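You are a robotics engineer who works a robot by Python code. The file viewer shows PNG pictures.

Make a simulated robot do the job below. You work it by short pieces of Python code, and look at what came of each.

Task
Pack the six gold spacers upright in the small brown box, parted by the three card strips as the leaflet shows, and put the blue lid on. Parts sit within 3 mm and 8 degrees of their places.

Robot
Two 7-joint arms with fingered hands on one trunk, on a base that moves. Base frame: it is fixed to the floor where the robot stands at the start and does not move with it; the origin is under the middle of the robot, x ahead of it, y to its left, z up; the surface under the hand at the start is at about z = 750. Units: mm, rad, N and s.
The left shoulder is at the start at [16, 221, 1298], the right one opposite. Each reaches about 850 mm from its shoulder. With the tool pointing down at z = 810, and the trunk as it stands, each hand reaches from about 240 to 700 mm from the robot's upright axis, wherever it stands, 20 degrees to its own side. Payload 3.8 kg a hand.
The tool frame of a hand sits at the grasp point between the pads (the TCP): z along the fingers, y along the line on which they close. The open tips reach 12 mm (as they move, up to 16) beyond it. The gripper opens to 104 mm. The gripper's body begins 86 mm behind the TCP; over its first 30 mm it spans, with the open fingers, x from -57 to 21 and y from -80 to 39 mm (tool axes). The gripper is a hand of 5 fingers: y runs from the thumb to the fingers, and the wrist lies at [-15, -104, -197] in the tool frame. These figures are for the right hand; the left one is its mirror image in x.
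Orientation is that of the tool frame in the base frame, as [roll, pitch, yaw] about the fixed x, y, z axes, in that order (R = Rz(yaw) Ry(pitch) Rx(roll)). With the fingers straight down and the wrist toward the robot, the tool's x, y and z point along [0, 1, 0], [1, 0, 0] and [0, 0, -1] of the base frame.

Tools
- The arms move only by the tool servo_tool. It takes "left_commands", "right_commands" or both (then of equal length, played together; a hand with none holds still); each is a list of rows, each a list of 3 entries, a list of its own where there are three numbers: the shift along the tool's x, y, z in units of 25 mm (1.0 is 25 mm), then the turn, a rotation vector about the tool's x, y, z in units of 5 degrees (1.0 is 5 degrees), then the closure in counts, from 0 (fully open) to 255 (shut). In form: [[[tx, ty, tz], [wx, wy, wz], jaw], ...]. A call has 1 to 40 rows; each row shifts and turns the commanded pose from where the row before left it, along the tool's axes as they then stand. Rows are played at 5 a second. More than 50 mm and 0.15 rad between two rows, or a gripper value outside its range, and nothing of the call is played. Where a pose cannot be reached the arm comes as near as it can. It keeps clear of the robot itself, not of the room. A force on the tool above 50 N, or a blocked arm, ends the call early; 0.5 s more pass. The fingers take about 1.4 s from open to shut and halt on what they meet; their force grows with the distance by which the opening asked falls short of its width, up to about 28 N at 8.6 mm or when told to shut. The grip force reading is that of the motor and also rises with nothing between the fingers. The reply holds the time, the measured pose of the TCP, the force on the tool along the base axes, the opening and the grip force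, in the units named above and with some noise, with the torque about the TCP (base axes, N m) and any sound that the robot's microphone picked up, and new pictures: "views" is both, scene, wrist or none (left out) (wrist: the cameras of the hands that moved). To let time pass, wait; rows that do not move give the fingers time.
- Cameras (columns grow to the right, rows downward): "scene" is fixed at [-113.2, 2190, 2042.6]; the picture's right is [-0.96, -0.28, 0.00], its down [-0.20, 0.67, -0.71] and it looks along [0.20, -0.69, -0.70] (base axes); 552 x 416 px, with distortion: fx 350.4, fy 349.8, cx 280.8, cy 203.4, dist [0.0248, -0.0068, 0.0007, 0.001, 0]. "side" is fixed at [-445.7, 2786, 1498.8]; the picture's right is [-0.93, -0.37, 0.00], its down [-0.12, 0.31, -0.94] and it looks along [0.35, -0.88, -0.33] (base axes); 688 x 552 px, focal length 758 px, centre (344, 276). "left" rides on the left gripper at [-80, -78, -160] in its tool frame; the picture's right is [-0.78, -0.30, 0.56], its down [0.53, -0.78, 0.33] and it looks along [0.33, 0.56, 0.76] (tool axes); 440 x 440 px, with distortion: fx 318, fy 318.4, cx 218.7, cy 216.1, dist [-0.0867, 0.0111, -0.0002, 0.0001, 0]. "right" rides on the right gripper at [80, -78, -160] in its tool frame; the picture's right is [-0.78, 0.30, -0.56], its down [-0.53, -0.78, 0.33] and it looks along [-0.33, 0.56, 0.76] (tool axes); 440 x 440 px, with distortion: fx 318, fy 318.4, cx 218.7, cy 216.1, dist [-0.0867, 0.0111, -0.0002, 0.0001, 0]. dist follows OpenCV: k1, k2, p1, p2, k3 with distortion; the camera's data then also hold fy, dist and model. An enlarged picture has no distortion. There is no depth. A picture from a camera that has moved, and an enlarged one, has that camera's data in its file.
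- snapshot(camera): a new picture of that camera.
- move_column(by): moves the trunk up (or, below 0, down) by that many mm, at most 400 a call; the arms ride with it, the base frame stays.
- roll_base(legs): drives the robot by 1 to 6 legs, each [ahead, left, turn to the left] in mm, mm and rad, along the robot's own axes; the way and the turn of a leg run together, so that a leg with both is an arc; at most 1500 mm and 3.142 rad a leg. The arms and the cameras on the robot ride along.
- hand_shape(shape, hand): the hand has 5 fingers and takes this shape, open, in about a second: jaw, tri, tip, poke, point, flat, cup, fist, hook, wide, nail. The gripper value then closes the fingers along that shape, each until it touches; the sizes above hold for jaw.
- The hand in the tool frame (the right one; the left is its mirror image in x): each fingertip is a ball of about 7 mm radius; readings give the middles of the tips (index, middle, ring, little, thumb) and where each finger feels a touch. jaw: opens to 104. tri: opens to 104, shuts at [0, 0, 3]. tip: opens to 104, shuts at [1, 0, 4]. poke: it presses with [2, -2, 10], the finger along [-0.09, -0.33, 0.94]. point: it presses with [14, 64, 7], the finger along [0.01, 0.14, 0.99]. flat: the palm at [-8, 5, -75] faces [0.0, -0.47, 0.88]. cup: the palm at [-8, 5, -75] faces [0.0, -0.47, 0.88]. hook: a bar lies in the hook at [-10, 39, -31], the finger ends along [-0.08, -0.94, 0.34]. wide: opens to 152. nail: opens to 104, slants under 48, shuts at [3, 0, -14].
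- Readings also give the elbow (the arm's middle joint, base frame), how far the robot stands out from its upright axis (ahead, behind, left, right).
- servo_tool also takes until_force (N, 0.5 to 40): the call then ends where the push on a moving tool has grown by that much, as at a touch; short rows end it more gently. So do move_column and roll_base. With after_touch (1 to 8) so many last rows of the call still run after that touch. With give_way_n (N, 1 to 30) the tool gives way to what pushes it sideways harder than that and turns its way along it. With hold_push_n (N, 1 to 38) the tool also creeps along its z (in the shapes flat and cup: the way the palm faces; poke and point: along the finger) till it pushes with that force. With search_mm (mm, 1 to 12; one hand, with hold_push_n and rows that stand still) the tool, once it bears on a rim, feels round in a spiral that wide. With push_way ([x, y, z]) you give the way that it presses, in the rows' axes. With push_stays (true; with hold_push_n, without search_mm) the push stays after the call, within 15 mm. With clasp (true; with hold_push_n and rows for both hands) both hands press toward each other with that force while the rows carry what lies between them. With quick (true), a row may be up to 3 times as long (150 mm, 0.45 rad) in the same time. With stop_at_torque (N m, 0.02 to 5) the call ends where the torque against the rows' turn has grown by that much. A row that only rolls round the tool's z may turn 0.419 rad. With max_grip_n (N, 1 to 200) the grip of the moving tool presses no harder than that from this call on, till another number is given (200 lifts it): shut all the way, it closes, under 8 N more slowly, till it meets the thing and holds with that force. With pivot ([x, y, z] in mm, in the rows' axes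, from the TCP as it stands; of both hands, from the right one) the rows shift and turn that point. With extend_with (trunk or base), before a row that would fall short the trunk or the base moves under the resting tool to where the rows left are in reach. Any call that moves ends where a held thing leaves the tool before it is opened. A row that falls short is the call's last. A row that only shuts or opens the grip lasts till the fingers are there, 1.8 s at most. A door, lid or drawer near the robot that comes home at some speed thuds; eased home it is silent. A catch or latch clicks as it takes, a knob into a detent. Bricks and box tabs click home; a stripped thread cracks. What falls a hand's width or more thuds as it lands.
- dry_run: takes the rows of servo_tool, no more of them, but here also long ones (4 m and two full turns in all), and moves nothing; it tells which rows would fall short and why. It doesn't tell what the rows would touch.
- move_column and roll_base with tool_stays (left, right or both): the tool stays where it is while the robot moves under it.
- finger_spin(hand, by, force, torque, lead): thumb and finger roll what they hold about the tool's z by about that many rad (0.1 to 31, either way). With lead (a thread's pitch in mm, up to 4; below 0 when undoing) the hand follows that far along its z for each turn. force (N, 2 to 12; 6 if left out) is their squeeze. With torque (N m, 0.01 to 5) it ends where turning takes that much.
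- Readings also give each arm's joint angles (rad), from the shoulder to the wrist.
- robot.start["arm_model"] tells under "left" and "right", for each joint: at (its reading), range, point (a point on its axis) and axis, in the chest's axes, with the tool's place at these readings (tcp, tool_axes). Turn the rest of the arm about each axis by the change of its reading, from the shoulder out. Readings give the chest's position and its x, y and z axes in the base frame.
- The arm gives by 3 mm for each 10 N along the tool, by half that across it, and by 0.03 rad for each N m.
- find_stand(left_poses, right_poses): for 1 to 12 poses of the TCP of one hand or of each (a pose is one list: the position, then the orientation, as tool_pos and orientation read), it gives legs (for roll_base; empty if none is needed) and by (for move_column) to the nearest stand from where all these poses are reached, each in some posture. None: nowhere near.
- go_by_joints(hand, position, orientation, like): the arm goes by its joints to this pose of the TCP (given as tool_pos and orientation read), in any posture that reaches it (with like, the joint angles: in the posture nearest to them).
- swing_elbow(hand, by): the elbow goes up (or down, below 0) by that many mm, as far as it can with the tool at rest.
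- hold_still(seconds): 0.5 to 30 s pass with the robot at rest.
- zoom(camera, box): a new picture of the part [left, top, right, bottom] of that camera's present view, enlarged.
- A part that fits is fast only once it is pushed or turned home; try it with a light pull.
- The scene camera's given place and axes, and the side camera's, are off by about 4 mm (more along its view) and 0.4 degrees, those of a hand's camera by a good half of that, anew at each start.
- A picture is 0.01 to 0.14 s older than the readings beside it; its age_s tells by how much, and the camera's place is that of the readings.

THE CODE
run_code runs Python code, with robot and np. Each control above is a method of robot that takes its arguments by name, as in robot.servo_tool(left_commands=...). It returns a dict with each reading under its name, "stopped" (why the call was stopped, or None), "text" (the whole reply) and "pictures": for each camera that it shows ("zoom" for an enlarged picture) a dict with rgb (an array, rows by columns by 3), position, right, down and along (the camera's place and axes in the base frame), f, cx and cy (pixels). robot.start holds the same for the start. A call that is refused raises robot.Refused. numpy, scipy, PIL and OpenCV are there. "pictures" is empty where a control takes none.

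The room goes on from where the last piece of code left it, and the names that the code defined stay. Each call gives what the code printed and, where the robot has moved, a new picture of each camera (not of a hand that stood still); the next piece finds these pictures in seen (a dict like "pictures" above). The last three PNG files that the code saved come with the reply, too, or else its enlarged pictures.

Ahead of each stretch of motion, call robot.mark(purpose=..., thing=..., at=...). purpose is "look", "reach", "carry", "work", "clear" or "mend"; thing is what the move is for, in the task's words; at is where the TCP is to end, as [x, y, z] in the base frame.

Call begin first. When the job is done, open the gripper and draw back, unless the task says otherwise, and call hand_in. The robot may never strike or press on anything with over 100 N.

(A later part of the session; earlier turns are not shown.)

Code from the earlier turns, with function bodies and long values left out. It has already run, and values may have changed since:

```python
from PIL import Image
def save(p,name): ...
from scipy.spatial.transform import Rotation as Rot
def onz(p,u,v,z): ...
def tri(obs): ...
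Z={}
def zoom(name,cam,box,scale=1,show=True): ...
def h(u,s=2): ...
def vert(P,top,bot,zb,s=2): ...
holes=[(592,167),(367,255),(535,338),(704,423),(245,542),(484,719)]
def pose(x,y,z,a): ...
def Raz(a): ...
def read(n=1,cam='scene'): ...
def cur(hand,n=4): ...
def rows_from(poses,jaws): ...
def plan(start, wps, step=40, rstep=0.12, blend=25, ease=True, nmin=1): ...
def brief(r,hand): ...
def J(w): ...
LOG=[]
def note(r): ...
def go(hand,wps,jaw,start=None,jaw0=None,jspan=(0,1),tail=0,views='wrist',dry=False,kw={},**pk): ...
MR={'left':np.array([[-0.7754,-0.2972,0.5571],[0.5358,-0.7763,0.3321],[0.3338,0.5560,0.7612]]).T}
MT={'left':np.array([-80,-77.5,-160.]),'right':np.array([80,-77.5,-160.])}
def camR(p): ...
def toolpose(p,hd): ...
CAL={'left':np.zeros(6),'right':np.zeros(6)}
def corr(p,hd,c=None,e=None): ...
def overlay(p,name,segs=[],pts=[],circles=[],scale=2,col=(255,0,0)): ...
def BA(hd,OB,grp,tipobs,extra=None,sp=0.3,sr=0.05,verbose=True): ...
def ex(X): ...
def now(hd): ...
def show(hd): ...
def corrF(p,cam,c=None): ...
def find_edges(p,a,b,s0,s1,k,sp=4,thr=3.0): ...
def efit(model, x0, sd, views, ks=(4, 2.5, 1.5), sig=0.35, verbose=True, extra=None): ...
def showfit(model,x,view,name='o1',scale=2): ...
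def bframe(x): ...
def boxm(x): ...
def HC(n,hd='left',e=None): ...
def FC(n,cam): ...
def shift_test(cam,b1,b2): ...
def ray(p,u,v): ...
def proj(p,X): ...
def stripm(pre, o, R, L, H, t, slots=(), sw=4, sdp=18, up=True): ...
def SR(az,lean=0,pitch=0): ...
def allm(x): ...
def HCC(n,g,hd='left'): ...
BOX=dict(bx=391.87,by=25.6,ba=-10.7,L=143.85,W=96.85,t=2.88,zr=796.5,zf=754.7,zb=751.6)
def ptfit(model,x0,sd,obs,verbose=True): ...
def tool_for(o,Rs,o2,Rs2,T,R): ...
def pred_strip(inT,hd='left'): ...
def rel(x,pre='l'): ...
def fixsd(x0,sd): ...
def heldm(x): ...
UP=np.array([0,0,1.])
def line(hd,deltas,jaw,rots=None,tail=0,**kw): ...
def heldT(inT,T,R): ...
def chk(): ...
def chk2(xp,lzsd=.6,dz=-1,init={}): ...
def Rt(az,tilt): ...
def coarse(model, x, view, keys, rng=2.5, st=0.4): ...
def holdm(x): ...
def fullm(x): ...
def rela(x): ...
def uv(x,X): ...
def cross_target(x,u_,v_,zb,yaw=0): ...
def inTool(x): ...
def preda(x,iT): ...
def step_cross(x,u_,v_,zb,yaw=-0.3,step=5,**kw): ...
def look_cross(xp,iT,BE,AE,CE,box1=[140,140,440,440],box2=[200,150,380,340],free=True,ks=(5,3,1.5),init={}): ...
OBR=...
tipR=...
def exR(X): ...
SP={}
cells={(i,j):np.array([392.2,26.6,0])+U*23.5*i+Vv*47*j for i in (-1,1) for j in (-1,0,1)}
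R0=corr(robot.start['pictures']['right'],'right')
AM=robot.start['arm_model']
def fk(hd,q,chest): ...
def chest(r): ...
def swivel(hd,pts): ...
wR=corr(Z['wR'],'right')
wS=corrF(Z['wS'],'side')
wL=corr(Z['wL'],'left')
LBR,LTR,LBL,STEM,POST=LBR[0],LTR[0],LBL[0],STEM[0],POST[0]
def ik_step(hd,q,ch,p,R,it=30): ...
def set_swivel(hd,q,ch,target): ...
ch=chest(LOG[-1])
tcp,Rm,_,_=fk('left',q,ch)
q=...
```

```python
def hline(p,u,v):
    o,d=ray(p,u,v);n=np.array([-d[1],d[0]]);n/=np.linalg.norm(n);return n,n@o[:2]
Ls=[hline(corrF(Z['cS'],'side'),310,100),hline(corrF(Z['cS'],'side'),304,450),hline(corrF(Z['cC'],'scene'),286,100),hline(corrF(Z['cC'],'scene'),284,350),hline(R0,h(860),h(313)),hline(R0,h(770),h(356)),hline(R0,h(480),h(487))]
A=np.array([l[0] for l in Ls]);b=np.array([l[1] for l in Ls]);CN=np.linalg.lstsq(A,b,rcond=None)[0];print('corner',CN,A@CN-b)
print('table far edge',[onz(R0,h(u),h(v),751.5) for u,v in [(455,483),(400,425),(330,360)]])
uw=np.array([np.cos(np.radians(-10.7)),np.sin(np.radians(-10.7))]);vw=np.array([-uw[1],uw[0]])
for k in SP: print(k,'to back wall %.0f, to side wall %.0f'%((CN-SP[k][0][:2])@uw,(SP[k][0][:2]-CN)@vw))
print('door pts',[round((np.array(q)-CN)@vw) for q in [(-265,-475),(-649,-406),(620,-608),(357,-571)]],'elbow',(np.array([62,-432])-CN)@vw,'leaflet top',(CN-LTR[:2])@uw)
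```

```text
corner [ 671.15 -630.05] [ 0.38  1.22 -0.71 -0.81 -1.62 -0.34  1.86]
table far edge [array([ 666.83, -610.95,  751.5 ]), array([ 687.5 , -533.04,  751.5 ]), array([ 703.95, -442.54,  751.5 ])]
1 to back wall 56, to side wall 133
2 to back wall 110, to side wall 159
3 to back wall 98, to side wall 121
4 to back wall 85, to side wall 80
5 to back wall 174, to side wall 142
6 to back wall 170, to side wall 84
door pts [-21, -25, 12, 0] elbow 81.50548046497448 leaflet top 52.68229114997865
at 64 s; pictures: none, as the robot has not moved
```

```python
HS=np.array([[0,22,3,7],[2,33,-10,9],[6,39,-36,9],[8,30,-80,12],[-11,32,-40,9],[-28,30,-42,9],[-47,28,-48,10],[-45,25,-90,13],[0,-22,3,7],[0,-32,-18,10],[0,-48,-55,14],[0,-55,-90,20],[-15,-15,-110,43],[-15,-70,-153,42],[-15,-104,-197,53],[85,-86,-172,24],[40,-85,-170,15]],float)
HN=['itip','iDIP','iPIP','iMCP','mPIP','rPIP','lPIP','lMCP','ttip','tIP','tMCP','tbase','palm','flange','wrist','cam','brk']
def segd(P,a,b):
    t=np.clip((P-a)@(b-a)/((b-a)@(b-a)),0,1);return np.linalg.norm(P-(a+np.outer(t,b-a)),axis=1)
def rectd(P,o,e1,e2):
    l1,l2=np.linalg.norm(e1),np.linalg.norm(e2);a=np.clip((P-o)@e1/l1**2,0,1);b=np.clip((P-o)@e2/l2**2,0,1);return np.linalg.norm(P-(o+np.outer(a,e1)+np.outer(b,e2)),axis=1)
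u3=np.r_[uw,0];v3=np.r_[vw,0];CN3=np.r_[CN,0]
def clear(q,ch,hs=HS,hn=HN,held=None):
    tcp,Rm,pts,ax=fk('right',q,ch)
    P=list(tcp+hs[:,:3]@Rm.T);rad=list(hs[:,3]);nm=list(hn)
    for s in (-1,1): P.append(pts[3]+ax[3]*s*22);rad.append(55);nm.append('elbow')
    for t in np.linspace(0,1,5): P.append(pts[4]+(pts[5]-pts[4])*t);rad.append(42 if t==0 else 30);nm.append('fore')
    for t in (.3,.6): P.append(pts[1]+(pts[3]-pts[1])*t);rad.append(55);nm.append('upper')
    if held is not None:
        for x in held: P.append(tcp+Rm@x[:3]);rad.append(x[3]);nm.append('held')
    P=np.array(P);rad=np.array(rad);out={}
    tb=np.hypot(np.maximum(0,(np.array([299,22,0])-P)@u3),np.maximum(0,P[:,2]-751.5))
    for o,d in [('side',(P-CN3)@v3),('back',(CN3-P)@u3),('leaf',rectd(P,LBR,LBL-LBR,LTR-LBR)),('stem',segd(P,STEM-UP*138,STEM-UP*10)-13),('post',segd(P,POST-UP*70,POST-UP*8)-10),('table',np.where([n in('elbow','fore','upper') for n in nm],tb,999)),('lid',np.where([n in('elbow','fore','upper') for n in nm],rectd(P,np.array([257,-372,775.]),np.array([153,-14,0.]),np.array([-9,-104,0.])),999))]:
        i=np.argmin(d-rad);out[o]=(round(float((d-rad)[i])),nm[i])
    return out
def sim(q,poses,ch,verbose=True,**k):
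    worst={};lo,hi=np.array(AM['right']['range']).T;marg=np.full(7,9.);emax=0
    for p,R in poses:
        q,e=ik_step('right',q,ch,p,R);emax=max(emax,e);marg=np.minimum(marg,np.minimum(q-lo,hi-q))
        for o,v in clear(q,ch,**k).items():
            if o not in worst or v[0]<worst[o][0]: worst[o]=v+(tuple(np.round(p).astype(int).tolist()),)
    if verbose: print(' '.join('%s %d %s'%(o,v[0],v[1])+(str(v[2]) if v[0]<20 else '') for o,v in worst.items()),'| jmarg',marg.min().round(2),int(marg.argmin())+1,'e %.3f'%emax,'sw %.0f'%swivel('right',fk('right',q,ch)[2])[0])
    return q
PA={k:(SP[k][1]+14+50)%60-50 for k in SP};print(PA)
order=[(5,(1,1)),(6,(-1,1)),(2,(1,0)),(4,(-1,0)),(3,(1,-1)),(1,(-1,-1))]
VIA=np.array([500,-215,868.]);AZP=33.5
ch=chest(LOG[-1])
for sw in (38,25,15):
    q=set_swivel('right',LOG[-1]['right_joint angles'],ch,sw);tcp,Rm,pts,_=fk('right',q,ch);st=(tcp,Rot.from_matrix(Rm));print('--',sw,pts[3],clear(q,ch))
    for n,(k,cl) in enumerate(order):
        g=np.r_[SP[k][0][:2],793];c=cells[cl]+UP*800
        wp=([] if n==0 else [(st[0]+UP*60,st[1]),(VIA,Raz((AZP+PA[k])/2))])+[(g+UP*70,Raz(PA[k])),(g,Raz(PA[k]))]
        ps=plan(st,wp,step=40,ease=False)+plan(wp[-1],[(g+UP*75,Raz(PA[k])),(VIA,Raz((AZP+PA[k])/2)),(c+UP*65,Raz(AZP)),(c,Raz(AZP))],step=40,ease=False)
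        print(k,end=' ');q=sim(q,ps,ch);st=ps[-1]
```

```text
{1: np.float64(-9.687800915712842), 2: np.float64(0.25631179138433424), 3: np.float64(-28.422969900903013), 4: np.float64(-36.57630732306808), 5: np.float64(-11.35397722664473), 6: np.float64(-36.747877531799446)}
-- 38 [  62.38 -432.38  880.42] {'side': (11, 'elbow'), 'back': (229, 'lPIP'), 'leaf': (114, 'iDIP'), 'stem': (203, 'cam'), 'post': (135, 'ttip'), 'table': (126, 'elbow'), 'lid': (145, 'fore')}
5 side 5 elbow(491, -451, 870) back 126 iPIP leaf 20 iDIP stem 32 tMCP post 37 elbow table 31 elbow lid 43 elbow | jmarg 0.23 4 e 0.000 sw 34
6 side 4 elbow(519, -505, 866) back 123 iPIP leaf 25 iDIP stem 31 tMCP post 37 elbow table 30 elbow lid 42 elbow | jmarg 0.16 4 e 0.000 sw 35
2 side 15 elbow(574, -404, 864) back 63 lPIP leaf -6 iDIP(560, -368, 868) stem 30 tMCP post 38 elbow table 30 elbow lid 42 elbow | jmarg 0.17 4 e 0.000 sw 38
4 side 15 lPIP(602, -536, 832) back 39 iPIP leaf -7 iDIP(551, -377, 868) stem 29 tIP post 45 elbow table 36 elbow lid 42 elbow | jmarg 0.1 4 e 0.000 sw 37
3 side 17 elbow(567, -407, 865) back 50 iPIP leaf -7 iDIP(554, -370, 868) stem 27 tIP post 47 elbow table 36 elbow lid 42 elbow | jmarg 0.1 4 e 0.000 sw 41
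1 side 21 elbow back 8 iPIP(641, -489, 833) leaf -7 iDIP(560, -332, 866) stem 18 tIP(464, -164, 867) post 73 fore table 45 elbow lid 43 elbow | jmarg 0.01 4 e 0.000 sw 40
-- 25 [  96.08 -394.97  849.18] {'side': (52, 'elbow'), 'back': (229, 'lPIP'), 'leaf': (114, 'iDIP'), 'stem': (203, 'cam'), 'post': (135, 'ttip'), 'table': (87, 'elbow'), 'lid': (105, 'elbow')}
5 side 50 elbow back 126 iPIP leaf 20 iDIP stem 32 tMCP post 57 elbow table 29 elbow lid 43 elbow | jmarg 0.19 6 e 0.000 sw 23
6 side 19 lPIP(520, -516, 832) back 123 iPIP leaf 25 iDIP stem 31 tMCP post 58 elbow table 29 elbow lid 43 elbow | jmarg 0.12 6 e 0.000 sw 23
2 side 58 elbow back 63 lPIP leaf -6 iDIP(560, -368, 868) stem 30 tMCP post 57 elbow table 29 elbow lid 43 elbow | jmarg 0.15 6 e 0.000 sw 25
4 side 15 lPIP(602, -536, 832) back 39 iPIP leaf -7 iDIP(551, -377, 868) stem 29 tIP post 59 elbow table 29 elbow lid 43 elbow | jmarg 0.1 4 e 0.000 sw 25
3 side 57 lMCP back 50 iPIP leaf -7 iDIP(554, -370, 868) stem 27 tIP post 68 elbow table 32 elbow lid 44 elbow | jmarg 0.1 4 e 0.000 sw 27
1 side 64 wrist back 8 iPIP(641, -489, 833) leaf -7 iDIP(560, -332, 866) stem 18 tIP(464, -164, 867) post 70 fore table 34 elbow lid 44 elbow | jmarg 0.01 4 e 0.000 sw 26
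-- 15 [ 125.1  -362.95  833.32] {'side': (57, 'wrist'), 'back': (229, 'lPIP'), 'leaf': (114, 'iDIP'), 'stem': (203, 'cam'), 'post': (135, 'ttip'), 'table': (62, 'elbow'), 'lid': (76, 'elbow')}
5 side 57 wrist back 126 iPIP leaf 20 iDIP stem 32 tMCP post 58 fore table 29 elbow lid 46 elbow | jmarg 0.12 6 e 0.000 sw 14
6 side 19 lPIP(520, -516, 832) back 123 iPIP leaf 25 iDIP stem 31 tMCP post 59 fore table 29 elbow lid 46 elbow | jmarg 0.09 6 e 0.000 sw 13
2 side 72 wrist back 63 lPIP leaf -6 iDIP(560, -368, 868) stem 30 tMCP post 54 fore table 29 elbow lid 42 elbow | jmarg 0.13 6 e 0.000 sw 15
4 side 15 lPIP(602, -536, 832) back 39 iPIP leaf -7 iDIP(551, -377, 868) stem 29 tIP post 52 fore table 30 elbow lid 43 elbow | jmarg 0.09 6 e 0.000 sw 14
3 side 57 lMCP back 50 iPIP leaf -7 iDIP(554, -370, 868) stem 27 tIP post 52 fore table 33 elbow lid 43 elbow | jmarg 0.1 4 e 0.000 sw 14
1 side 64 wrist back 8 iPIP(641, -489, 833) leaf -7 iDIP(560, -332, 866) stem 18 tIP(464, -164, 867) post 50 fore table 33 elbow lid 44 elbow | jmarg 0.01 4 e 0.000 sw 13
at 64 s; pictures: none, as the robot has not moved
```

```python
def chest_at(by):
    k=by/200;a=0.2143+(0.0218-0.2143)*k;return np.array([31.7-54.7*k,0,1093+204.7*k]),np.array([[np.cos(a),0,np.sin(a)],[0,1,0],[-np.sin(a),0,np.cos(a)]])
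HELD=[np.array([0,0,10,14.]),np.array([0,0,26,14.])]
def corridor(a0,a1,z=858):
    return [(np.array([492,-425,z]),Raz(a0+(a1-a0)*0.15)),(np.array([506,-215,z]),Raz(a0+(a1-a0)*0.6)),(np.array([484,-110,z]),Raz(a0+(a1-a0)*0.82))]
def out_path(g,a,c,zh=52):
    cr=corridor(a,AZP)
    if g[0]<540 and g[1]>-480: cr=cr[1:];cr.insert(0,(np.array([498,-385,858.]),Raz(a+(AZP-a)*0.2)))
    return [(np.r_[g[:2],g[2]+66],Raz(a))]+cr+[(c+UP*(zh+8),Raz(AZP)),(c+UP*zh,Raz(AZP))]
def back_path(T,R,g,a,zh=30):
    cr=corridor(a,AZP,846)[::-1]
    return [(np.r_[T[:2],846],R)]+cr+[(np.r_[g[:2],846],Raz(a)),(g+UP*zh,Raz(a))]
for by,sw in ((70,24),(70,15),(50,22)):
    ch0=chest(LOG[-1]);q=set_swivel('right',LOG[-1]['right_joint angles'],ch0,sw);tcp,Rm,pts,_=fk('right',q,ch0);st=(tcp,Rot.from_matrix(Rm));print('--',by,sw,pts[3])
    for b in np.linspace(0,by,8): ch=chest_at(b);q,_=ik_step('right',q,ch,*st)
    for n,(k,cl) in enumerate(order):
        g=np.r_[SP[k][0][:2],793];c=cells[cl]+UP*800
        wp=([(g+UP*60,Raz(PA[k]))] if n==0 else back_path(*st,g,PA[k]))+[(g,Raz(PA[k]))]
        print(k,end=' in  ');q=sim(q,plan(st,wp,step=25,ease=False,blend=45),ch)
        ps=plan(wp[-1],out_path(g,PA[k],c)+[(c,Raz(AZP))],step=25,ease=False,blend=45)
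        print(k,end=' out ');q=sim(q,ps,ch,held=HELD);st=ps[-1]
    lc=np.array([333,-428,0.])
    ps=plan(st,[(st[0]+UP*60,st[1]),(np.array([480,-110,870.]),Raz(0)),(np.array([505,-215,870.]),Raz(-30)),(np.array([470,-380,870.]),Raz(-70)),(lc+UP*860,Raz(-95)),(lc+UP*772,Raz(-95))],step=25,ease=False,blend=45)
    print('lid',end=' ');q=sim(q,ps,ch);print(q)
```

```text
-- 70 24 [  98.65 -392.12  847.4 ]
5 in  side 57 wrist back 126 iPIP leaf 52 iMCP stem 148 cam post 123 fore table 121 fore lid 102 fore | jmarg 0.41 6 e 0.000 sw 21
5 out side 75 wrist back 126 iPIP leaf 26 iDIP stem 32 tMCP post 109 fore table 108 elbow lid 102 fore | jmarg 0.39 2 e 0.000 sw 8
6 in  side 19 lPIP(520, -516, 817) back 123 iPIP leaf 30 iDIP stem 26 tMCP post 112 fore table 109 elbow lid 101 fore | jmarg 0.41 2 e 0.000 sw 19
6 out side 19 lPIP(520, -516, 793) back 123 iPIP leaf 35 iDIP stem 31 tMCP post 112 fore table 113 elbow lid 101 fore | jmarg 0.34 4 e 0.000 sw 7
2 in  side 66 elbow back 63 lPIP leaf 26 iDIP stem 26 tMCP post 108 fore table 114 elbow lid 119 elbow | jmarg 0.36 4 e 0.000 sw 25
2 out side 63 elbow back 63 lPIP leaf 27 iPIP stem 32 tMCP post 109 fore table 108 elbow lid 119 elbow | jmarg 0.36 4 e 0.000 sw 14
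4 in  side 15 lPIP(602, -536, 818) back 39 iPIP leaf 20 cam stem 26 tMCP post 112 fore table 111 elbow lid 118 elbow | jmarg 0.37 4 e 0.000 sw 21
4 out side 15 lPIP(602, -536, 793) back 39 iPIP leaf 20 cam stem 31 tMCP post 112 fore table 114 elbow lid 119 elbow | jmarg 0.24 4 e 0.000 sw 13
3 in  side 57 lMCP back 50 iPIP leaf 29 iDIP stem 26 tMCP post 111 fore table 117 elbow lid 118 elbow | jmarg 0.27 4 e 0.000 sw 24
3 out side 57 lMCP back 50 iPIP leaf 35 iDIP stem 31 tMCP post 111 fore table 114 elbow lid 118 elbow | jmarg 0.27 4 e 0.000 sw 20
1 in  side 51 elbow back 8 iPIP(641, -489, 818) leaf 28 iDIP stem 26 tMCP post 110 fore table 117 elbow lid 121 elbow | jmarg 0.29 4 e 0.000 sw 26
1 out side 46 elbow back 8 iPIP(641, -489, 793) leaf 30 cam stem 33 tMCP post 111 fore table 115 elbow lid 120 elbow | jmarg 0.14 4 e 0.000 sw 20
lid side 89 iPIP back 195 iPIP leaf 61 iDIP stem 44 tMCP post 41 tMCP table 110 elbow lid 117 elbow | jmarg 0.0 6 e 0.006 sw 4
[-0.03  0.    0.32  2.15 -0.58 -1.78  1.17]
-- 70 15 [ 125.1  -362.95  833.32]
5 in  side 57 wrist back 126 iPIP leaf 52 iMCP stem 148 cam post 103 fore table 112 elbow lid 93 fore | jmarg 0.33 6 e 0.000 sw 12
5 out side 75 wrist back 126 iPIP leaf 26 iDIP stem 32 tMCP post 103 fore table 112 elbow lid 93 fore | jmarg 0.29 2 e 0.000 sw -0
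6 in  side 19 lPIP(520, -516, 817) back 123 iPIP leaf 30 iDIP stem 26 tMCP post 99 fore table 110 elbow lid 94 fore | jmarg 0.31 2 e 0.000 sw 10
6 out side 19 lPIP(520, -516, 793) back 123 iPIP leaf 35 iDIP stem 31 tMCP post 99 fore table 110 elbow lid 94 fore | jmarg 0.32 2 e 0.000 sw -1
2 in  side 72 wrist back 63 lPIP leaf 26 iDIP stem 26 tMCP post 98 fore table 116 elbow lid 113 elbow | jmarg 0.35 2 e 0.000 sw 15
2 out side 72 wrist back 63 lPIP leaf 27 iPIP stem 32 tMCP post 98 fore table 113 elbow lid 114 elbow | jmarg 0.36 4 e 0.000 sw 4
4 in  side 15 lPIP(602, -536, 818) back 39 iPIP leaf 20 cam stem 26 tMCP post 102 fore table 111 elbow lid 112 fore | jmarg 0.37 4 e 0.000 sw 11
4 out side 15 lPIP(602, -536, 793) back 39 iPIP leaf 20 cam stem 31 tMCP post 102 fore table 112 elbow lid 112 elbow | jmarg 0.24 4 e 0.000 sw 3
3 in  side 57 lMCP back 50 iPIP leaf 29 iDIP stem 26 tMCP post 91 fore table 114 elbow lid 112 elbow | jmarg 0.27 4 e 0.000 sw 13
3 out side 57 lMCP back 50 iPIP leaf 35 iDIP stem 31 tMCP post 91 fore table 114 elbow lid 112 elbow | jmarg 0.27 4 e 0.000 sw 8
1 in  side 64 wrist back 8 iPIP(641, -489, 818) leaf 28 iDIP stem 26 tMCP post 109 fore table 117 elbow lid 115 elbow | jmarg 0.29 4 e 0.000 sw 15
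1 out side 64 wrist back 8 iPIP(641, -489, 793) leaf 30 cam stem 33 tMCP post 109 fore table 115 elbow lid 116 elbow | jmarg 0.14 4 e 0.000 sw 8
lid side 89 iPIP back 195 iPIP leaf 61 iDIP stem 44 tMCP post 41 tMCP table 110 elbow lid 131 elbow | jmarg 0.01 6 e 0.000 sw 3
[-0.02 -0.02  0.33  2.15 -0.6  -1.76  1.15]
-- 50 22 [ 103.85 -386.38  844.05]
5 in  side 57 wrist back 126 iPIP leaf 52 iMCP stem 148 cam post 113 fore table 102 elbow lid 88 fore | jmarg 0.34 6 e 0.000 sw 21
5 out side 75 wrist back 126 iPIP leaf 26 iDIP stem 32 tMCP post 94 fore table 84 elbow lid 88 fore | jmarg 0.35 6 e 0.000 sw 10
6 in  side 19 lPIP(520, -516, 817) back 123 iPIP leaf 30 iDIP stem 26 tMCP post 97 fore table 86 elbow lid 88 fore | jmarg 0.37 4 e 0.000 sw 20
6 out side 19 lPIP(520, -516, 793) back 123 iPIP leaf 35 iDIP stem 31 tMCP post 97 fore table 88 elbow lid 88 fore | jmarg 0.3 4 e 0.000 sw 10
2 in  side 65 elbow back 63 lPIP leaf 26 iDIP stem 26 tMCP post 93 fore table 90 elbow lid 99 elbow | jmarg 0.31 4 e 0.000 sw 25
2 out side 62 elbow back 63 lPIP leaf 27 iPIP stem 32 tMCP post 94 fore table 85 elbow lid 98 elbow | jmarg 0.32 4 e 0.000 sw 16
4 in  side 15 lPIP(602, -536, 818) back 39 iPIP leaf 20 cam stem 26 tMCP post 97 fore table 87 elbow lid 99 elbow | jmarg 0.33 4 e 0.000 sw 22
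4 out side 15 lPIP(602, -536, 793) back 39 iPIP leaf 20 cam stem 31 tMCP post 97 fore table 90 elbow lid 99 elbow | jmarg 0.21 4 e 0.000 sw 15
3 in  side 57 lMCP back 50 iPIP leaf 29 iDIP stem 26 tMCP post 97 fore table 93 elbow lid 99 elbow | jmarg 0.22 4 e 0.000 sw 26
3 out side 57 lMCP back 50 iPIP leaf 35 iDIP stem 31 tMCP post 97 fore table 91 elbow lid 97 elbow | jmarg 0.23 4 e 0.000 sw 21
1 in  side 47 elbow back 8 iPIP(641, -489, 818) leaf 28 iDIP stem 26 tMCP post 96 fore table 94 elbow lid 100 elbow | jmarg 0.25 4 e 0.000 sw 27
1 out side 42 elbow back 8 iPIP(641, -489, 793) leaf 30 cam stem 33 tMCP post 97 fore table 93 elbow lid 98 elbow | jmarg 0.1 4 e 0.000 sw 22
lid side 89 iPIP back 195 iPIP leaf 61 iDIP stem 44 tMCP post 41 tMCP table 87 elbow lid 95 elbow | jmarg 0.0 6 e 0.014 sw -3
[ 0.03 -0.09  0.37  2.21 -0.67 -1.77  1.04]
at 64 s; pictures: none, as the robot has not moved
```

```python
def campic(hd,T,R):
    Rc=R.as_matrix()@MR[hd];return dict(position=T+R.apply(MT[hd]),right=Rc[:,0],down=Rc[:,1],along=Rc[:,2],f=318,cx=218.7,cy=216.1)
park=(np.array([425,265,875.]),Rt(-92,0))
print(proj(campic('left',park[0]+UP*70,park[1]),[cells[c]+UP*795 for c in cells]))
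robot.mark(purpose='clear',thing='second short card strip',at=[425,265,945])
T,R=now('left')
p1=[(T,R),(T+UP*6,R),(T+UP*18,R),(T+UP*34,R)]
p2=plan(p1[-1],[(T+UP*70,R),park],step=42,blend=30)
poses=p1+p2[1:];n=len(poses)-1
jw=[J(12.5)]*4+list(np.linspace(J(12.5),0,n-4))
rows=rows_from(poses,jw)
d=robot.dry_run(left_commands=rows);print(len(rows),d['text'])
if d['text'].startswith('every row'):
    r=note(robot.servo_tool(left_commands=rows,views='none'));brief(r,'left')
    robot.mark(purpose='reach',thing='first gold spacer',at=[526.7,-458,793])
    r=note(robot.swing_elbow(hand='right',by=-30));brief(r,'right');print(r['stands out'])
    r=note(robot.move_column(by=70,tool_stays='right'));brief(r,'right');print(r['stands out'],r['chest position'],swivel('right',fk('right',r['right_joint angles'],chest(r))[2]))
    r=note(robot.hand_shape(shape='tip',hand='right'));print(r['right_fingertips'],r['right_gripper_width'])
    zoom('bxL','left',[200,40,360,200],2)
```

```text
[[251.27  99.07]
 [259.4  122.68]
 [268.48 149.08]
 [223.74 117.26]
 [230.04 140.8 ]
 [237.06 166.98]]
12 every row is in reach
left fingertips at the last pose, as now bent (base frame): [[416.0, 250.0, 872.0], [435.0, 251.0, 872.0], [451.0, 270.0, 932.0], [462.0, 272.0, 938.0], [427.0, 278.0, 873.0]]
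t 67.1 stopped None pos [425.2, 263.0, 876.2] az -92.35 z-axis [-0.07 -0.26] F [0.1, -0.2, -0.1] w 89.7 grip 0.0 elbow [161.0, 458.3, 934.0]
t 68.3 stopped None pos [427.4, -436.1, 882.8] az -0.05 z-axis [0.03 0.11] F [-0.9, -0.5, -0.3] w 103.5 grip 0.0 elbow [88.2, -402.2, 853.0]
[504.0, 330.0, 536.0, 499.0]
t 70.5 stopped None pos [428.0, -437.6, 880.6] az -0.05 z-axis [-0.09  0.  ] F [-0.6, 0.2, 0.7] w 103.5 grip 0.1 elbow [53.5, -374.0, 910.7]
[504.0, 330.0, 528.0, 499.0] [6.0, 0.4, 1166.2] (np.float64(27.25124156591597), np.float64(369.9907976810993))
[[0.2, 57.8, 1.5], [-9.1, -2.6, -43.5], [-25.3, -8.5, -51.0], [-35.6, -9.1, -55.1], [-0.6, -59.3, 1.5]] 97.8
at 72 s; pictures: scene, right, left, side, bxL.png
```

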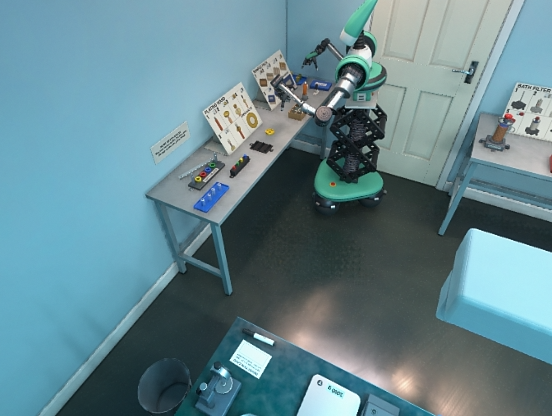

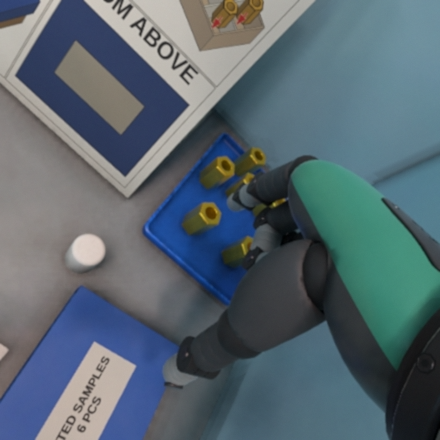

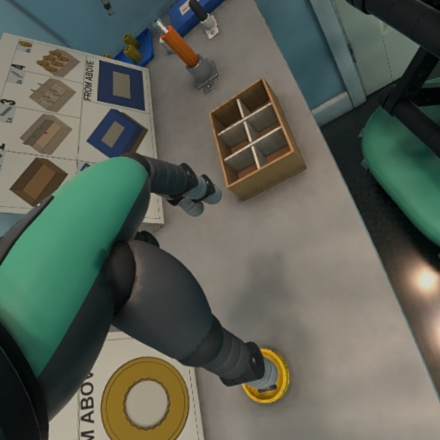

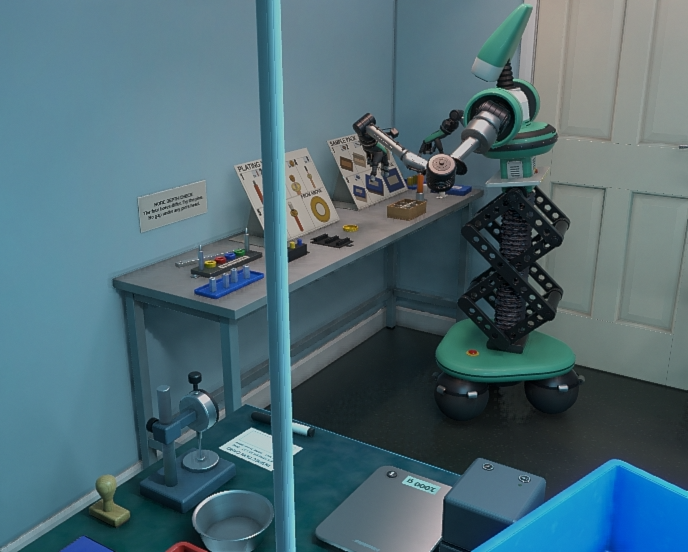

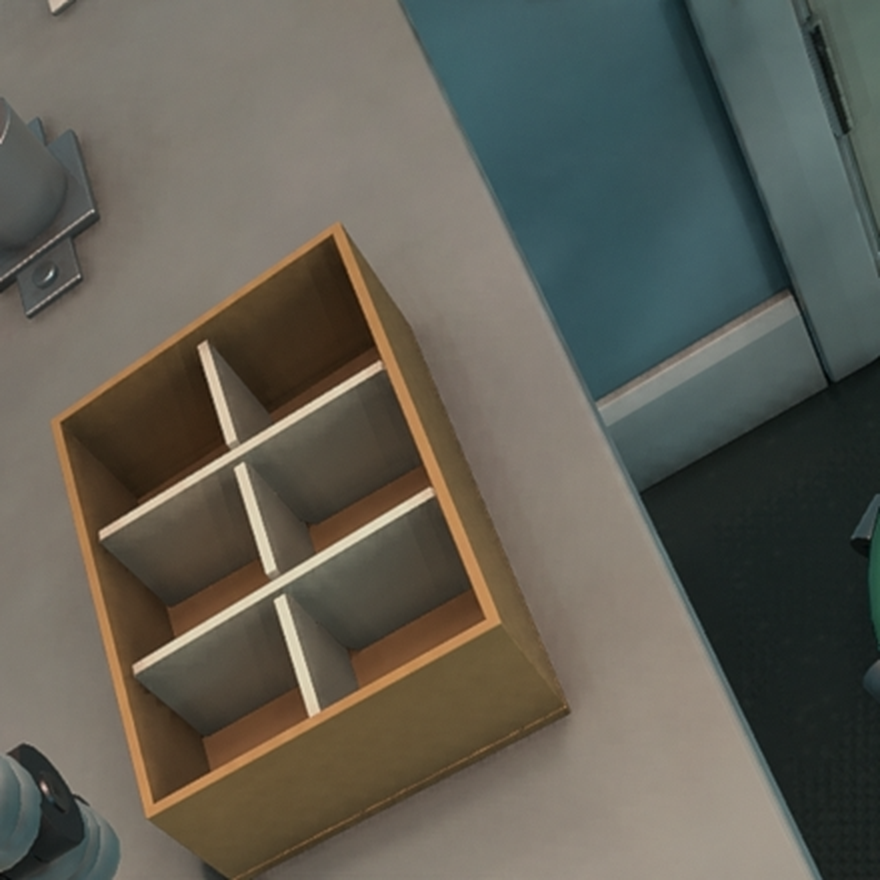

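```python
GB=dict(BOX,bx=392,by=27,ba=-10.5,zr=796.3,lu=-.3,lv=.75,lda=-.6,pu=-.8,pv=-23.1,pda=-2.1,qu=-.2,qv=23.8,qda=0)
GE=[('oR',.03,.97),('iR',.03,.97),('oN',.03,.97),('iN',.03,.97),('oL',.03,.97),('iL',.03,.97),('oF',.03,.97),('ltF',.03,.28),('ltN',.03,.28),('ltF',.39,.6),('ltN',.39,.6),('ltF',.72,.92),('ltN',.72,.92),('ptF',.03,.45),('ptN',.03,.45),('ptF',.55,.97),('ptN',.55,.97),('qtF',.03,.45),('qtN',.03,.45),('qtF',.55,.97),('qtN',.55,.97)]
V=[('bxL',HC('bxL'),GE+[('ptL',.3,.7),('qtL',.3,.7),('ltR',.3,.7)])]
x0=coarse(fullm,GB,V[0],[('bx','by')],rng=3)
GB=efit(fullm,x0,dict(bx=1,by=1,ba=.5,zr=1.5,lu=.5,lv=.5,lda=.5,pu=.5,pv=.5,pda=1,qu=.5,qv=.5,qda=1),V,ks=(3,2,1.5))
def Jt(w): return float(np.clip(255*(1-w/98),0,255))
def rq(): return np.array(LOG[-1]['right_joint angles']),chest(LOG[-1])
def run(hd,poses,jaws,check=True,held=None,**kw):
    n=len(poses)-1;jaws=list(jaws) if np.ndim(jaws) else [jaws]*n
    rows=rows_from(poses,jaws)
    if check:
        q,ch=rq();sim(q,poses,ch,held=held)
        d=robot.dry_run(**{hd+'_commands':rows})
        if not d['text'].startswith('every row'): print(d['text']);return None
    r=note(robot.servo_tool(**{hd+'_commands':rows},views='none',**kw));brief(r,hd);show(hd);print(r[hd+'_fingertips'][0],r[hd+'_fingertips'][4],r.get(hd+'_touch'));return r
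g=np.r_[SP[5][0][:2],793];T,R=now('right')
poses=plan((T,R),[(g+UP*62-[12,0,0],Raz(PA[5])),(g+UP*30,Raz(PA[5]))],step=30,blend=30);n=len(poses)-1
r=run('right',poses+[poses[-1]],list(np.linspace(0,Jt(36),n+1)[1:])+[Jt(36)])
zoom('s1','right',[110,170,290,350],2)
zoom('s1S','side',[385,140,440,195])
```

```text
bx 390.84(0.05)  by 28.53(0.19)  ba -10.42(0.06)  zr 796.82(0.19)  lu -0.24(0.06)  lv 0.85(0.20)  lda -0.60(0.07)  pu -0.71(0.16)  pv -23.20(0.08)  pda -2.12(0.14)  qu -0.71(0.16)  qv 24.14(0.07)  qda 0.00(0.13)
bxL/oR n41 -0.10~0.07  bxL/iR n38 0.02~0.08  bxL/oN n50 -0.00~0.05  bxL/iN n48 -0.07~0.04  bxL/oL n47 0.12~0.10  bxL/iL n44 -0.04~0.04  bxL/oF n48 0.05~0.07  bxL/ltF n11 -0.13~0.02  bxL/ltN n11 0.10~0.02  bxL/ltF n10 -0.08~0.03  bxL/ltN n10 0.10~0.02  bxL/ltF n10 -0.10~0.02  bxL/ltN n10 0.10~0.02  bxL/ptF n18 -0.14~0.02  bxL/ptN n18 0.14~0.02  bxL/ptF n16 -0.18~0.01  bxL/ptN n16 0.16~0.01  bxL/qtF n19 -0.12~0.01  bxL/qtN n19 0.13~0.02  bxL/qtF n17 -0.14~0.02  bxL/qtN n17 0.16~0.01  bxL/ptL n2 0.02~0.09  bxL/qtL n2 -0.09~0.09  bxL/ltR n2 0.02~0.05
side 57 wrist back 126 iPIP leaf 56 iMCP stem 163 cam post 133 ttip table 131 elbow lid 120 fore | jmarg 0.45 4 e 0.000 sw 24
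t 77.4 stopped None pos [528.5, -455.9, 823.9] az -11.33 z-axis [0.11 0.09] F [-0.3, -0.2, 0.5] w 32.3 grip 0.1 elbow [119.0, -366.1, 918.2]
right now [ 527.81 -456.52  824.28] az -11.41 zaxis [ 0.13 -0.03]
[0.4, 20.3, 3.7] [0.6, -22.3, 2.1] None
at 80 s; pictures: scene, right, side, s1.png, s1S.png
```

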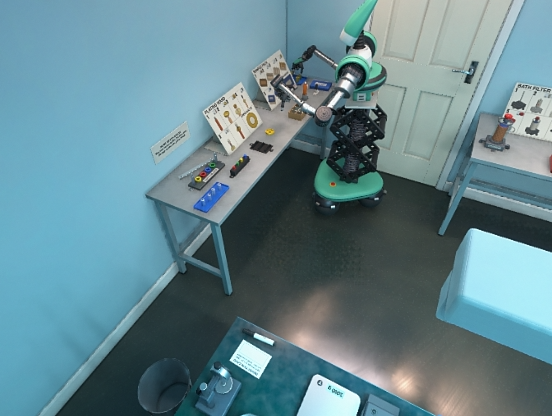

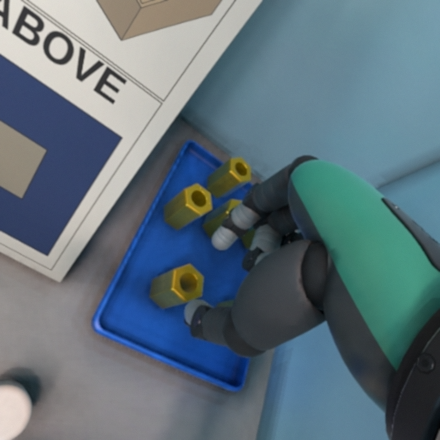

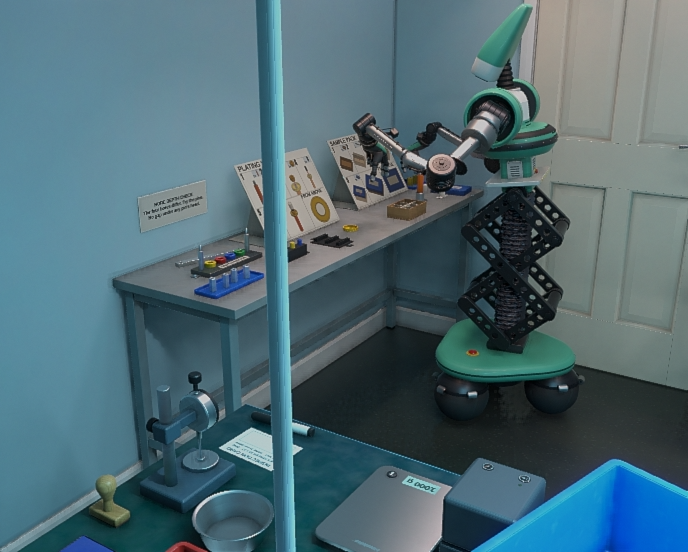

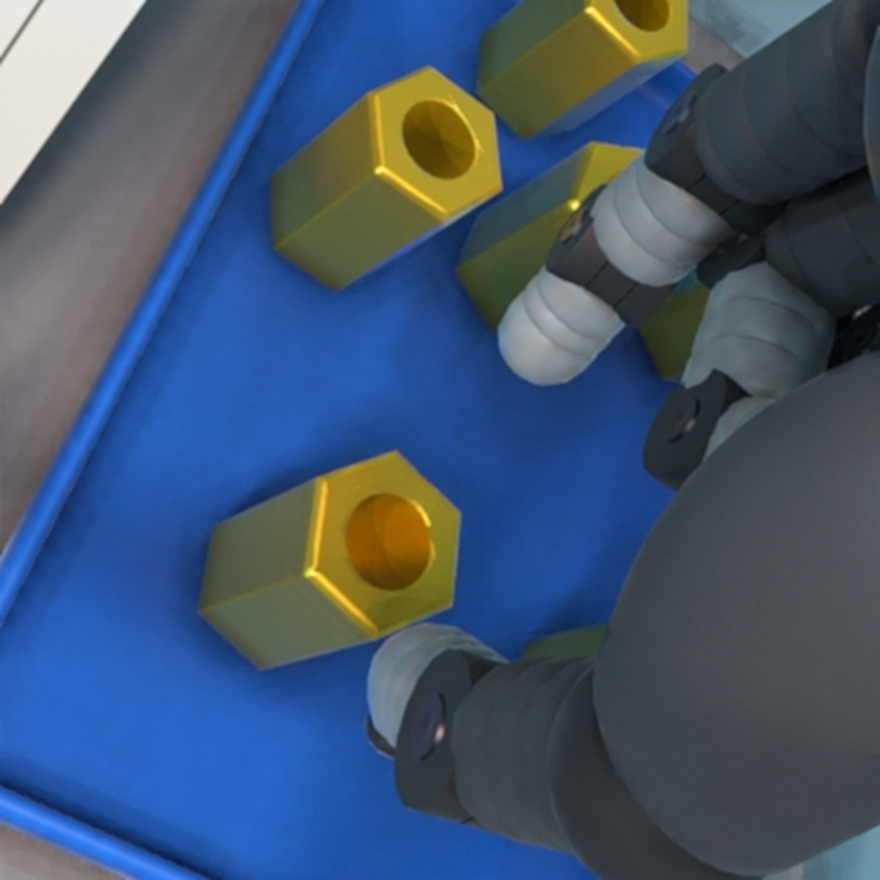

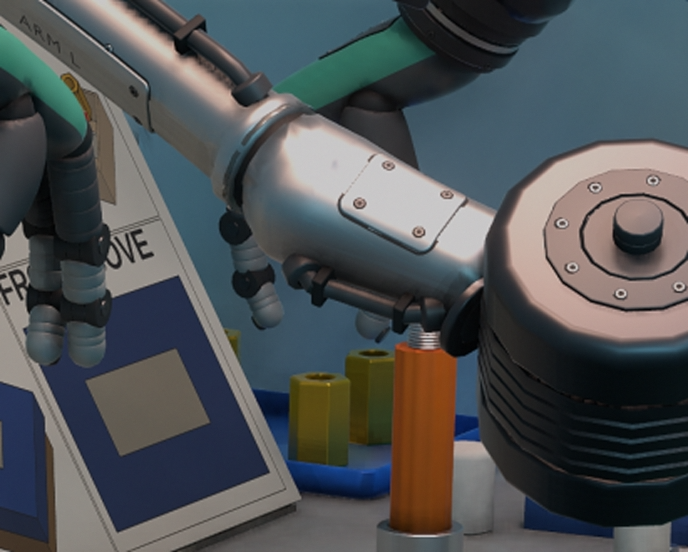

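```python
def hexm(pre,top,R,AF,H,hr):
    # top: middle of the top face; R columns: a flat's normal, side, up
    M={};rc=AF/2/np.cos(np.pi/6)
    V=[np.array([rc*np.cos(a),rc*np.sin(a),0]) for a in np.radians(np.arange(6)*60-30)];P=lambda x:top+R@x
    for i in range(6):
        a,b=V[i],V[(i+1)%6];d=np.array([0,0,-H])
        M[pre+'t%d'%i]=(P(a),P(b));M[pre+'b%d'%i]=(P(a+d),P(b+d));M[pre+'v%d'%i]=(P(a*(1-0.12/rc)+d),P(a*(1-0.12/rc)))
    for i in range(10):
        a=np.radians(36*i);c=np.array([np.cos(a),np.sin(a),0])*hr;t=np.array([-np.sin(a),np.cos(a),0])*0.7
        M[pre+'h%d'%i]=(P(c-t),P(c+t))
    return M
def hexedges(pre,p,top,R,hole=True,bottom=True,skip=(),vr=(.08,.92)):
    w=R.T@(p['position']-top);fr=[w@np.array([np.cos(a),np.sin(a),0])>12 for a in np.radians(np.arange(6)*60)];el=[]
    for i in range(6):
        if not fr[i]: el.append((pre+'t%d'%i,.15,.85))
        elif bottom: el.append((pre+'b%d'%i,.15,.85))
        if fr[i]!=fr[i-1]: el.append((pre+'v%d'%i,*vr))
    if hole: el+=[(pre+'h%d'%i,0,1) for i in range(10)]
    return [e for e in el if e[0][len(pre):] not in skip]
def traym(x):
    M={}
    for k in range(1,7):
        if 'x%d'%k in x: M.update(hexm('s%d'%k,np.array([x['x%d'%k],x['y%d'%k],x['zt']]),SR(x['n%d'%k]),x['AF'],x['H'],x['hr']))
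    return M
OBR['h2']['s1']=(439,139);OBR['h5']['s1']=(389,541);OBR['b5a']['s1']=(198,612);OBR['b5b']['s1']=(262,670);OBR['b2a']['s1']=(272,250);OBR['b2b']['s1']=(337,291)
tipR2=tipR+[('s1',np.array([0.4,20.3,3.7]),(547,336),3),('s1',np.array([0.3,-22.3,2.3]),(423,682),4)]
cR,XR,ER=BA('right',OBR,dict(spR=0,spR3=1,s1=2),tipR2,exR,sp=0.6,sr=0.07)
x0=dict(AF=24,H=XR['h5'][2]-XR['b5a'][2]+.3,hr=6.5,zt=XR['h5'][2]);sd=dict(AF=1,H=1.5,hr=.5,zt=1.5)
for i in range(6):
    x0['c%d'%i]=cR[i];sd['c%d'%i]=[.6,.6,1.0,.15,.15,.2][i]
    for g_ in range(3): x0['e%d_%d'%(g_,i)]=ER[g_][i];sd['e%d_%d'%(g_,i)]=[.5,.5,.5,.05,.05,.05][i]
P=corr(Z['spR'],'right',cR,ER[0])
for k in range(1,7):
    X=onz(P,h(holes[k-1][0]),h(holes[k-1][1]),x0['zt']);x0.update({'x%d'%k:X[0],'y%d'%k:X[1],'n%d'%k:SP[k][1]});sd.update({'x%d'%k:1.5,'y%d'%k:1.5,'n%d'%k:3})
def HE(n,g_,ks):
    cf=HCC(n,g_,'right');p=cf(x0);return (n,cf,sum([hexedges('s%d'%k,p,np.array([x0['x%d'%k],x0['y%d'%k],x0['zt']]),SR(x0['n%d'%k])) for k in ks],[]))
V=[HE('spR',0,range(1,7)),HE('spR3',1,(2,5,6)),HE('s1',2,(2,5))]
import io,contextlib
f=io.StringIO()
with contextlib.redirect_stdout(f): xt=efit(traym,x0,sd,V,ks=(2.5,1.5))
print(f.getvalue().split('\n')[0])
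showfit(traym,xt,V[2],'o1');showfit(traym,xt,V[0],'o2')
```

```text
chi2 73.72757072271264 n 45
cal [-0.28 -1.68  0.    0.18 -0.04 -0.1 ] sd [0.81 0.93 1.1  0.14 0.16 0.21]
[[-0.51 -0.09 -0.21 -0.    0.06  0.01]
 [ 1.07  0.35  0.62 -0.   -0.04 -0.01]
 [-0.25 -0.29  0.14  0.   -0.01  0.  ]]
h1 [ 641.04 -488.38  792.66]
h2 [ 592.93 -453.18  792.64]
h5 [ 526.89 -457.91  792.67]
h6 [ 519.71 -516.26  792.68]
b5a [ 518.86 -446.64  754.55]
b5b [ 512.98 -459.07  754.6 ]
b2a [ 582.69 -443.57  754.68]
b2b [ 579.63 -457.17  754.59]
b6 [ 508.81 -524.81  754.62]
tray [ 672.87 -445.97  758.32]
AF 23.77(0.05)  H 38.28(0.11)  hr 6.79(0.02)  zt 792.92(0.96)  c0 -0.05(0.51)  e0_0 -1.23(0.36)  e1_0 1.10(0.32)  e2_0 -0.05(0.30)  c1 -2.39(0.51)  e0_1 -0.09(0.35)  e1_1 0.47(0.32)  e2_1 -0.28(0.31)  c2 0.11(0.86)  e0_2 -0.79(0.43)  e1_2 0.68(0.32)  e2_2 0.63(0.37)  c3 -0.12(0.06)  e0_3 0.01(0.04)  e1_3 -0.04(0.04)  e2_3 0.02(0.05)  c4 -0.03(0.05)  e0_4 0.04(0.04)  e1_4 -0.04(0.04)  e2_4 -0.06(0.04)  c5 0.00(0.13)  e0_5 -0.07(0.04)  e1_5 0.04(0.04)  e2_5 0.03(0.04)  x1 642.02(0.57)  y1 -488.80(0.58)  n1 36.15(0.70)  x2 593.85(0.51)  y2 -453.39(0.51)  n2 45.94(0.36)  x3 598.41(0.52)  y3 -493.10(0.53)  n3 19.19(0.63)  x4 602.75(0.56)  y4 -535.75(0.56)  n4 11.78(0.64)  x5 527.46(0.47)  y5 -457.77(0.47)  n5 33.66(0.33)  x6 520.12(0.50)  y6 -516.26(0.49)  n6 10.06(0.42)
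at 80 s; pictures: o1.png, o2.png
```

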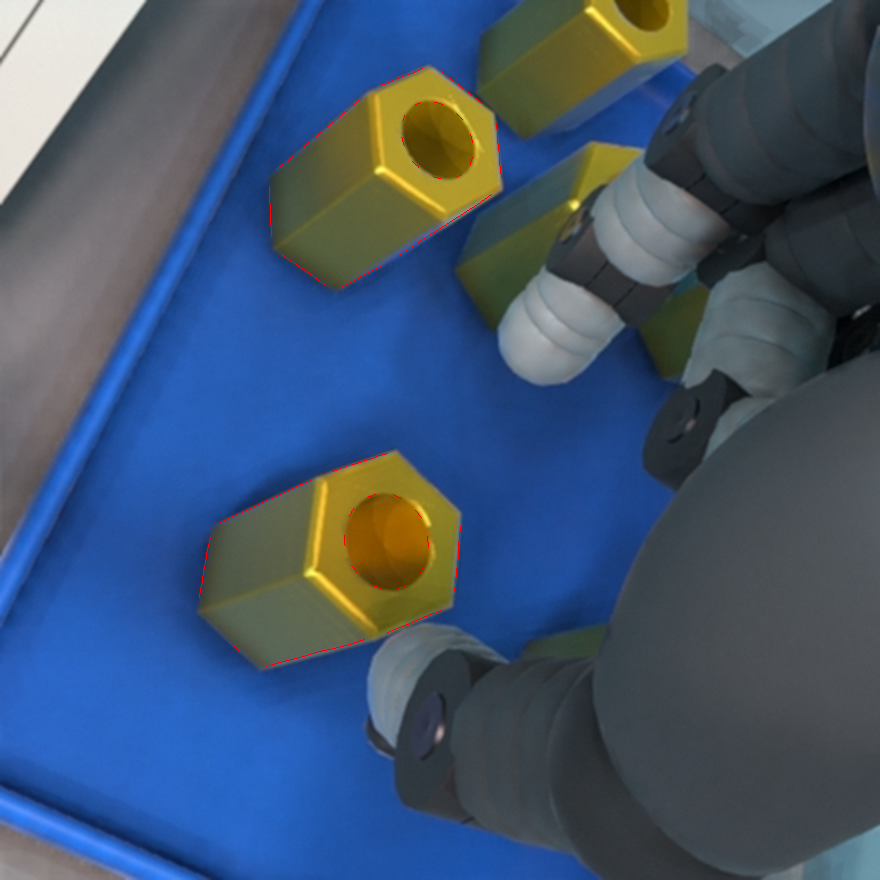

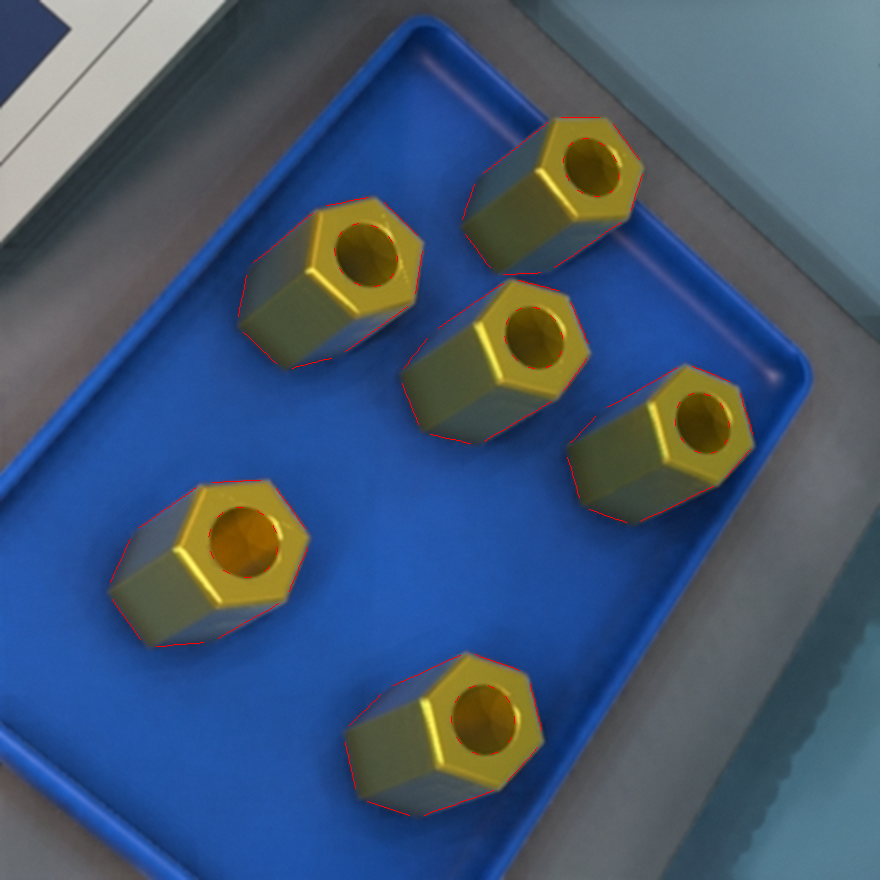

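```python
def tipres(x,obs=tipR2):
    c=np.array([x['c%d'%i] for i in range(6)]);out=[]
    for n,t,(u,v),s in obs:
        T,R=toolpose(Z[n],'right');out+=list((proj(corr(Z[n],'right',c),T+R.apply(t))[0]-[h(u),h(v)])/s)
    return out
sd2=dict(sd);sd2.update({'c0':2,'c1':2,'c2':2,'c3':.25,'c4':.25,'c5':.25})
def quiet(fn,*a,**k):
    f=io.StringIO()
    with contextlib.redirect_stdout(f): x=fn(*a,**k)
    return x,f.getvalue()
x0b=dict(xt)
for g_ in range(3):
    for i in range(6): x0b['e%d_%d'%(g_,i)]=xt['e%d_%d'%(g_,i)]*0.8
xt,txt=quiet(efit,traym,x0b,sd2,V,ks=(3,1.5),extra=tipres);print(txt.split('\n')[0]);print(np.round(tipres(xt),1))
CAL['right']=np.array([xt['c%d'%i] for i in range(6)])
for k in range(1,7): SP[k]=(np.array([xt['x%d'%k],xt['y%d'%k],xt['zt']]),xt['n%d'%k])
PA={k:(SP[k][1]+14+50)%60-50 for k in SP};print(PA)
T,R=now('right');Tt=T+np.array([xt['e2_%d'%i] for i in range(3)])
print('spacer top in tool',R.inv().apply(SP[5][0]-Tt))
overlay(corr(Z['s1'],'right'),'o1',circles=[(T+R.apply(t),6.8) for t in ([0.4,20.3,3.7],[0.3,-22.3,2.3])])
```

```text
AF 23.77(0.06)  H 38.16(0.12)  hr 6.80(0.02)  zt 792.58(0.76)  c0 0.25(0.65)  e0_0 -1.80(0.36)  e1_0 1.27(0.32)  e2_0 0.26(0.31)  c1 -3.51(0.70)  e0_1 0.14(0.35)  e1_1 0.36(0.32)  e2_1 -0.39(0.34)  c2 0.98(0.82)  e0_2 -0.90(0.44)  e1_2 0.44(0.33)  e2_2 0.92(0.38)  c3 -0.33(0.07)  e0_3 0.01(0.04)  e1_3 -0.06(0.04)  e2_3 0.03(0.05)  c4 -0.10(0.06)  e0_4 0.04(0.04)  e1_4 -0.03(0.04)  e2_4 -0.07(0.04)  c5 -0.04(0.17)  e0_5 -0.09(0.04)  e1_5 0.06(0.04)  e2_5 0.05(0.04)  x1 642.39(0.52)  y1 -488.90(0.55)  n1 36.18(0.68)  x2 594.06(0.48)  y2 -453.40(0.48)  n2 46.06(0.37)  x3 598.65(0.49)  y3 -493.17(0.48)  n3 19.24(0.64)  x4 603.05(0.53)  y4 -535.89(0.50)  n4 11.93(0.66)  x5 527.50(0.46)  y5 -457.77(0.44)  n5 33.74(0.35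)  x6 520.23(0.48)  y6 -516.29(0.44)  n6 10.16(0.43)
[-0.6 -0.2  0.1 -1.6  0.8  0.6 -1.9  4.4  2.  -3.6]
{1: np.float64(-9.819147733465329), 2: np.float64(0.06356689691483552), 3: np.float64(-26.757512249108217), 4: np.float64(-34.065089016443196), 5: np.float64(-12.264583444906037), 6: np.float64(-35.838589705243876)}
spacer top in tool [-0.95 -0.47 32.72]
at 82 s; pictures: o1.png
```

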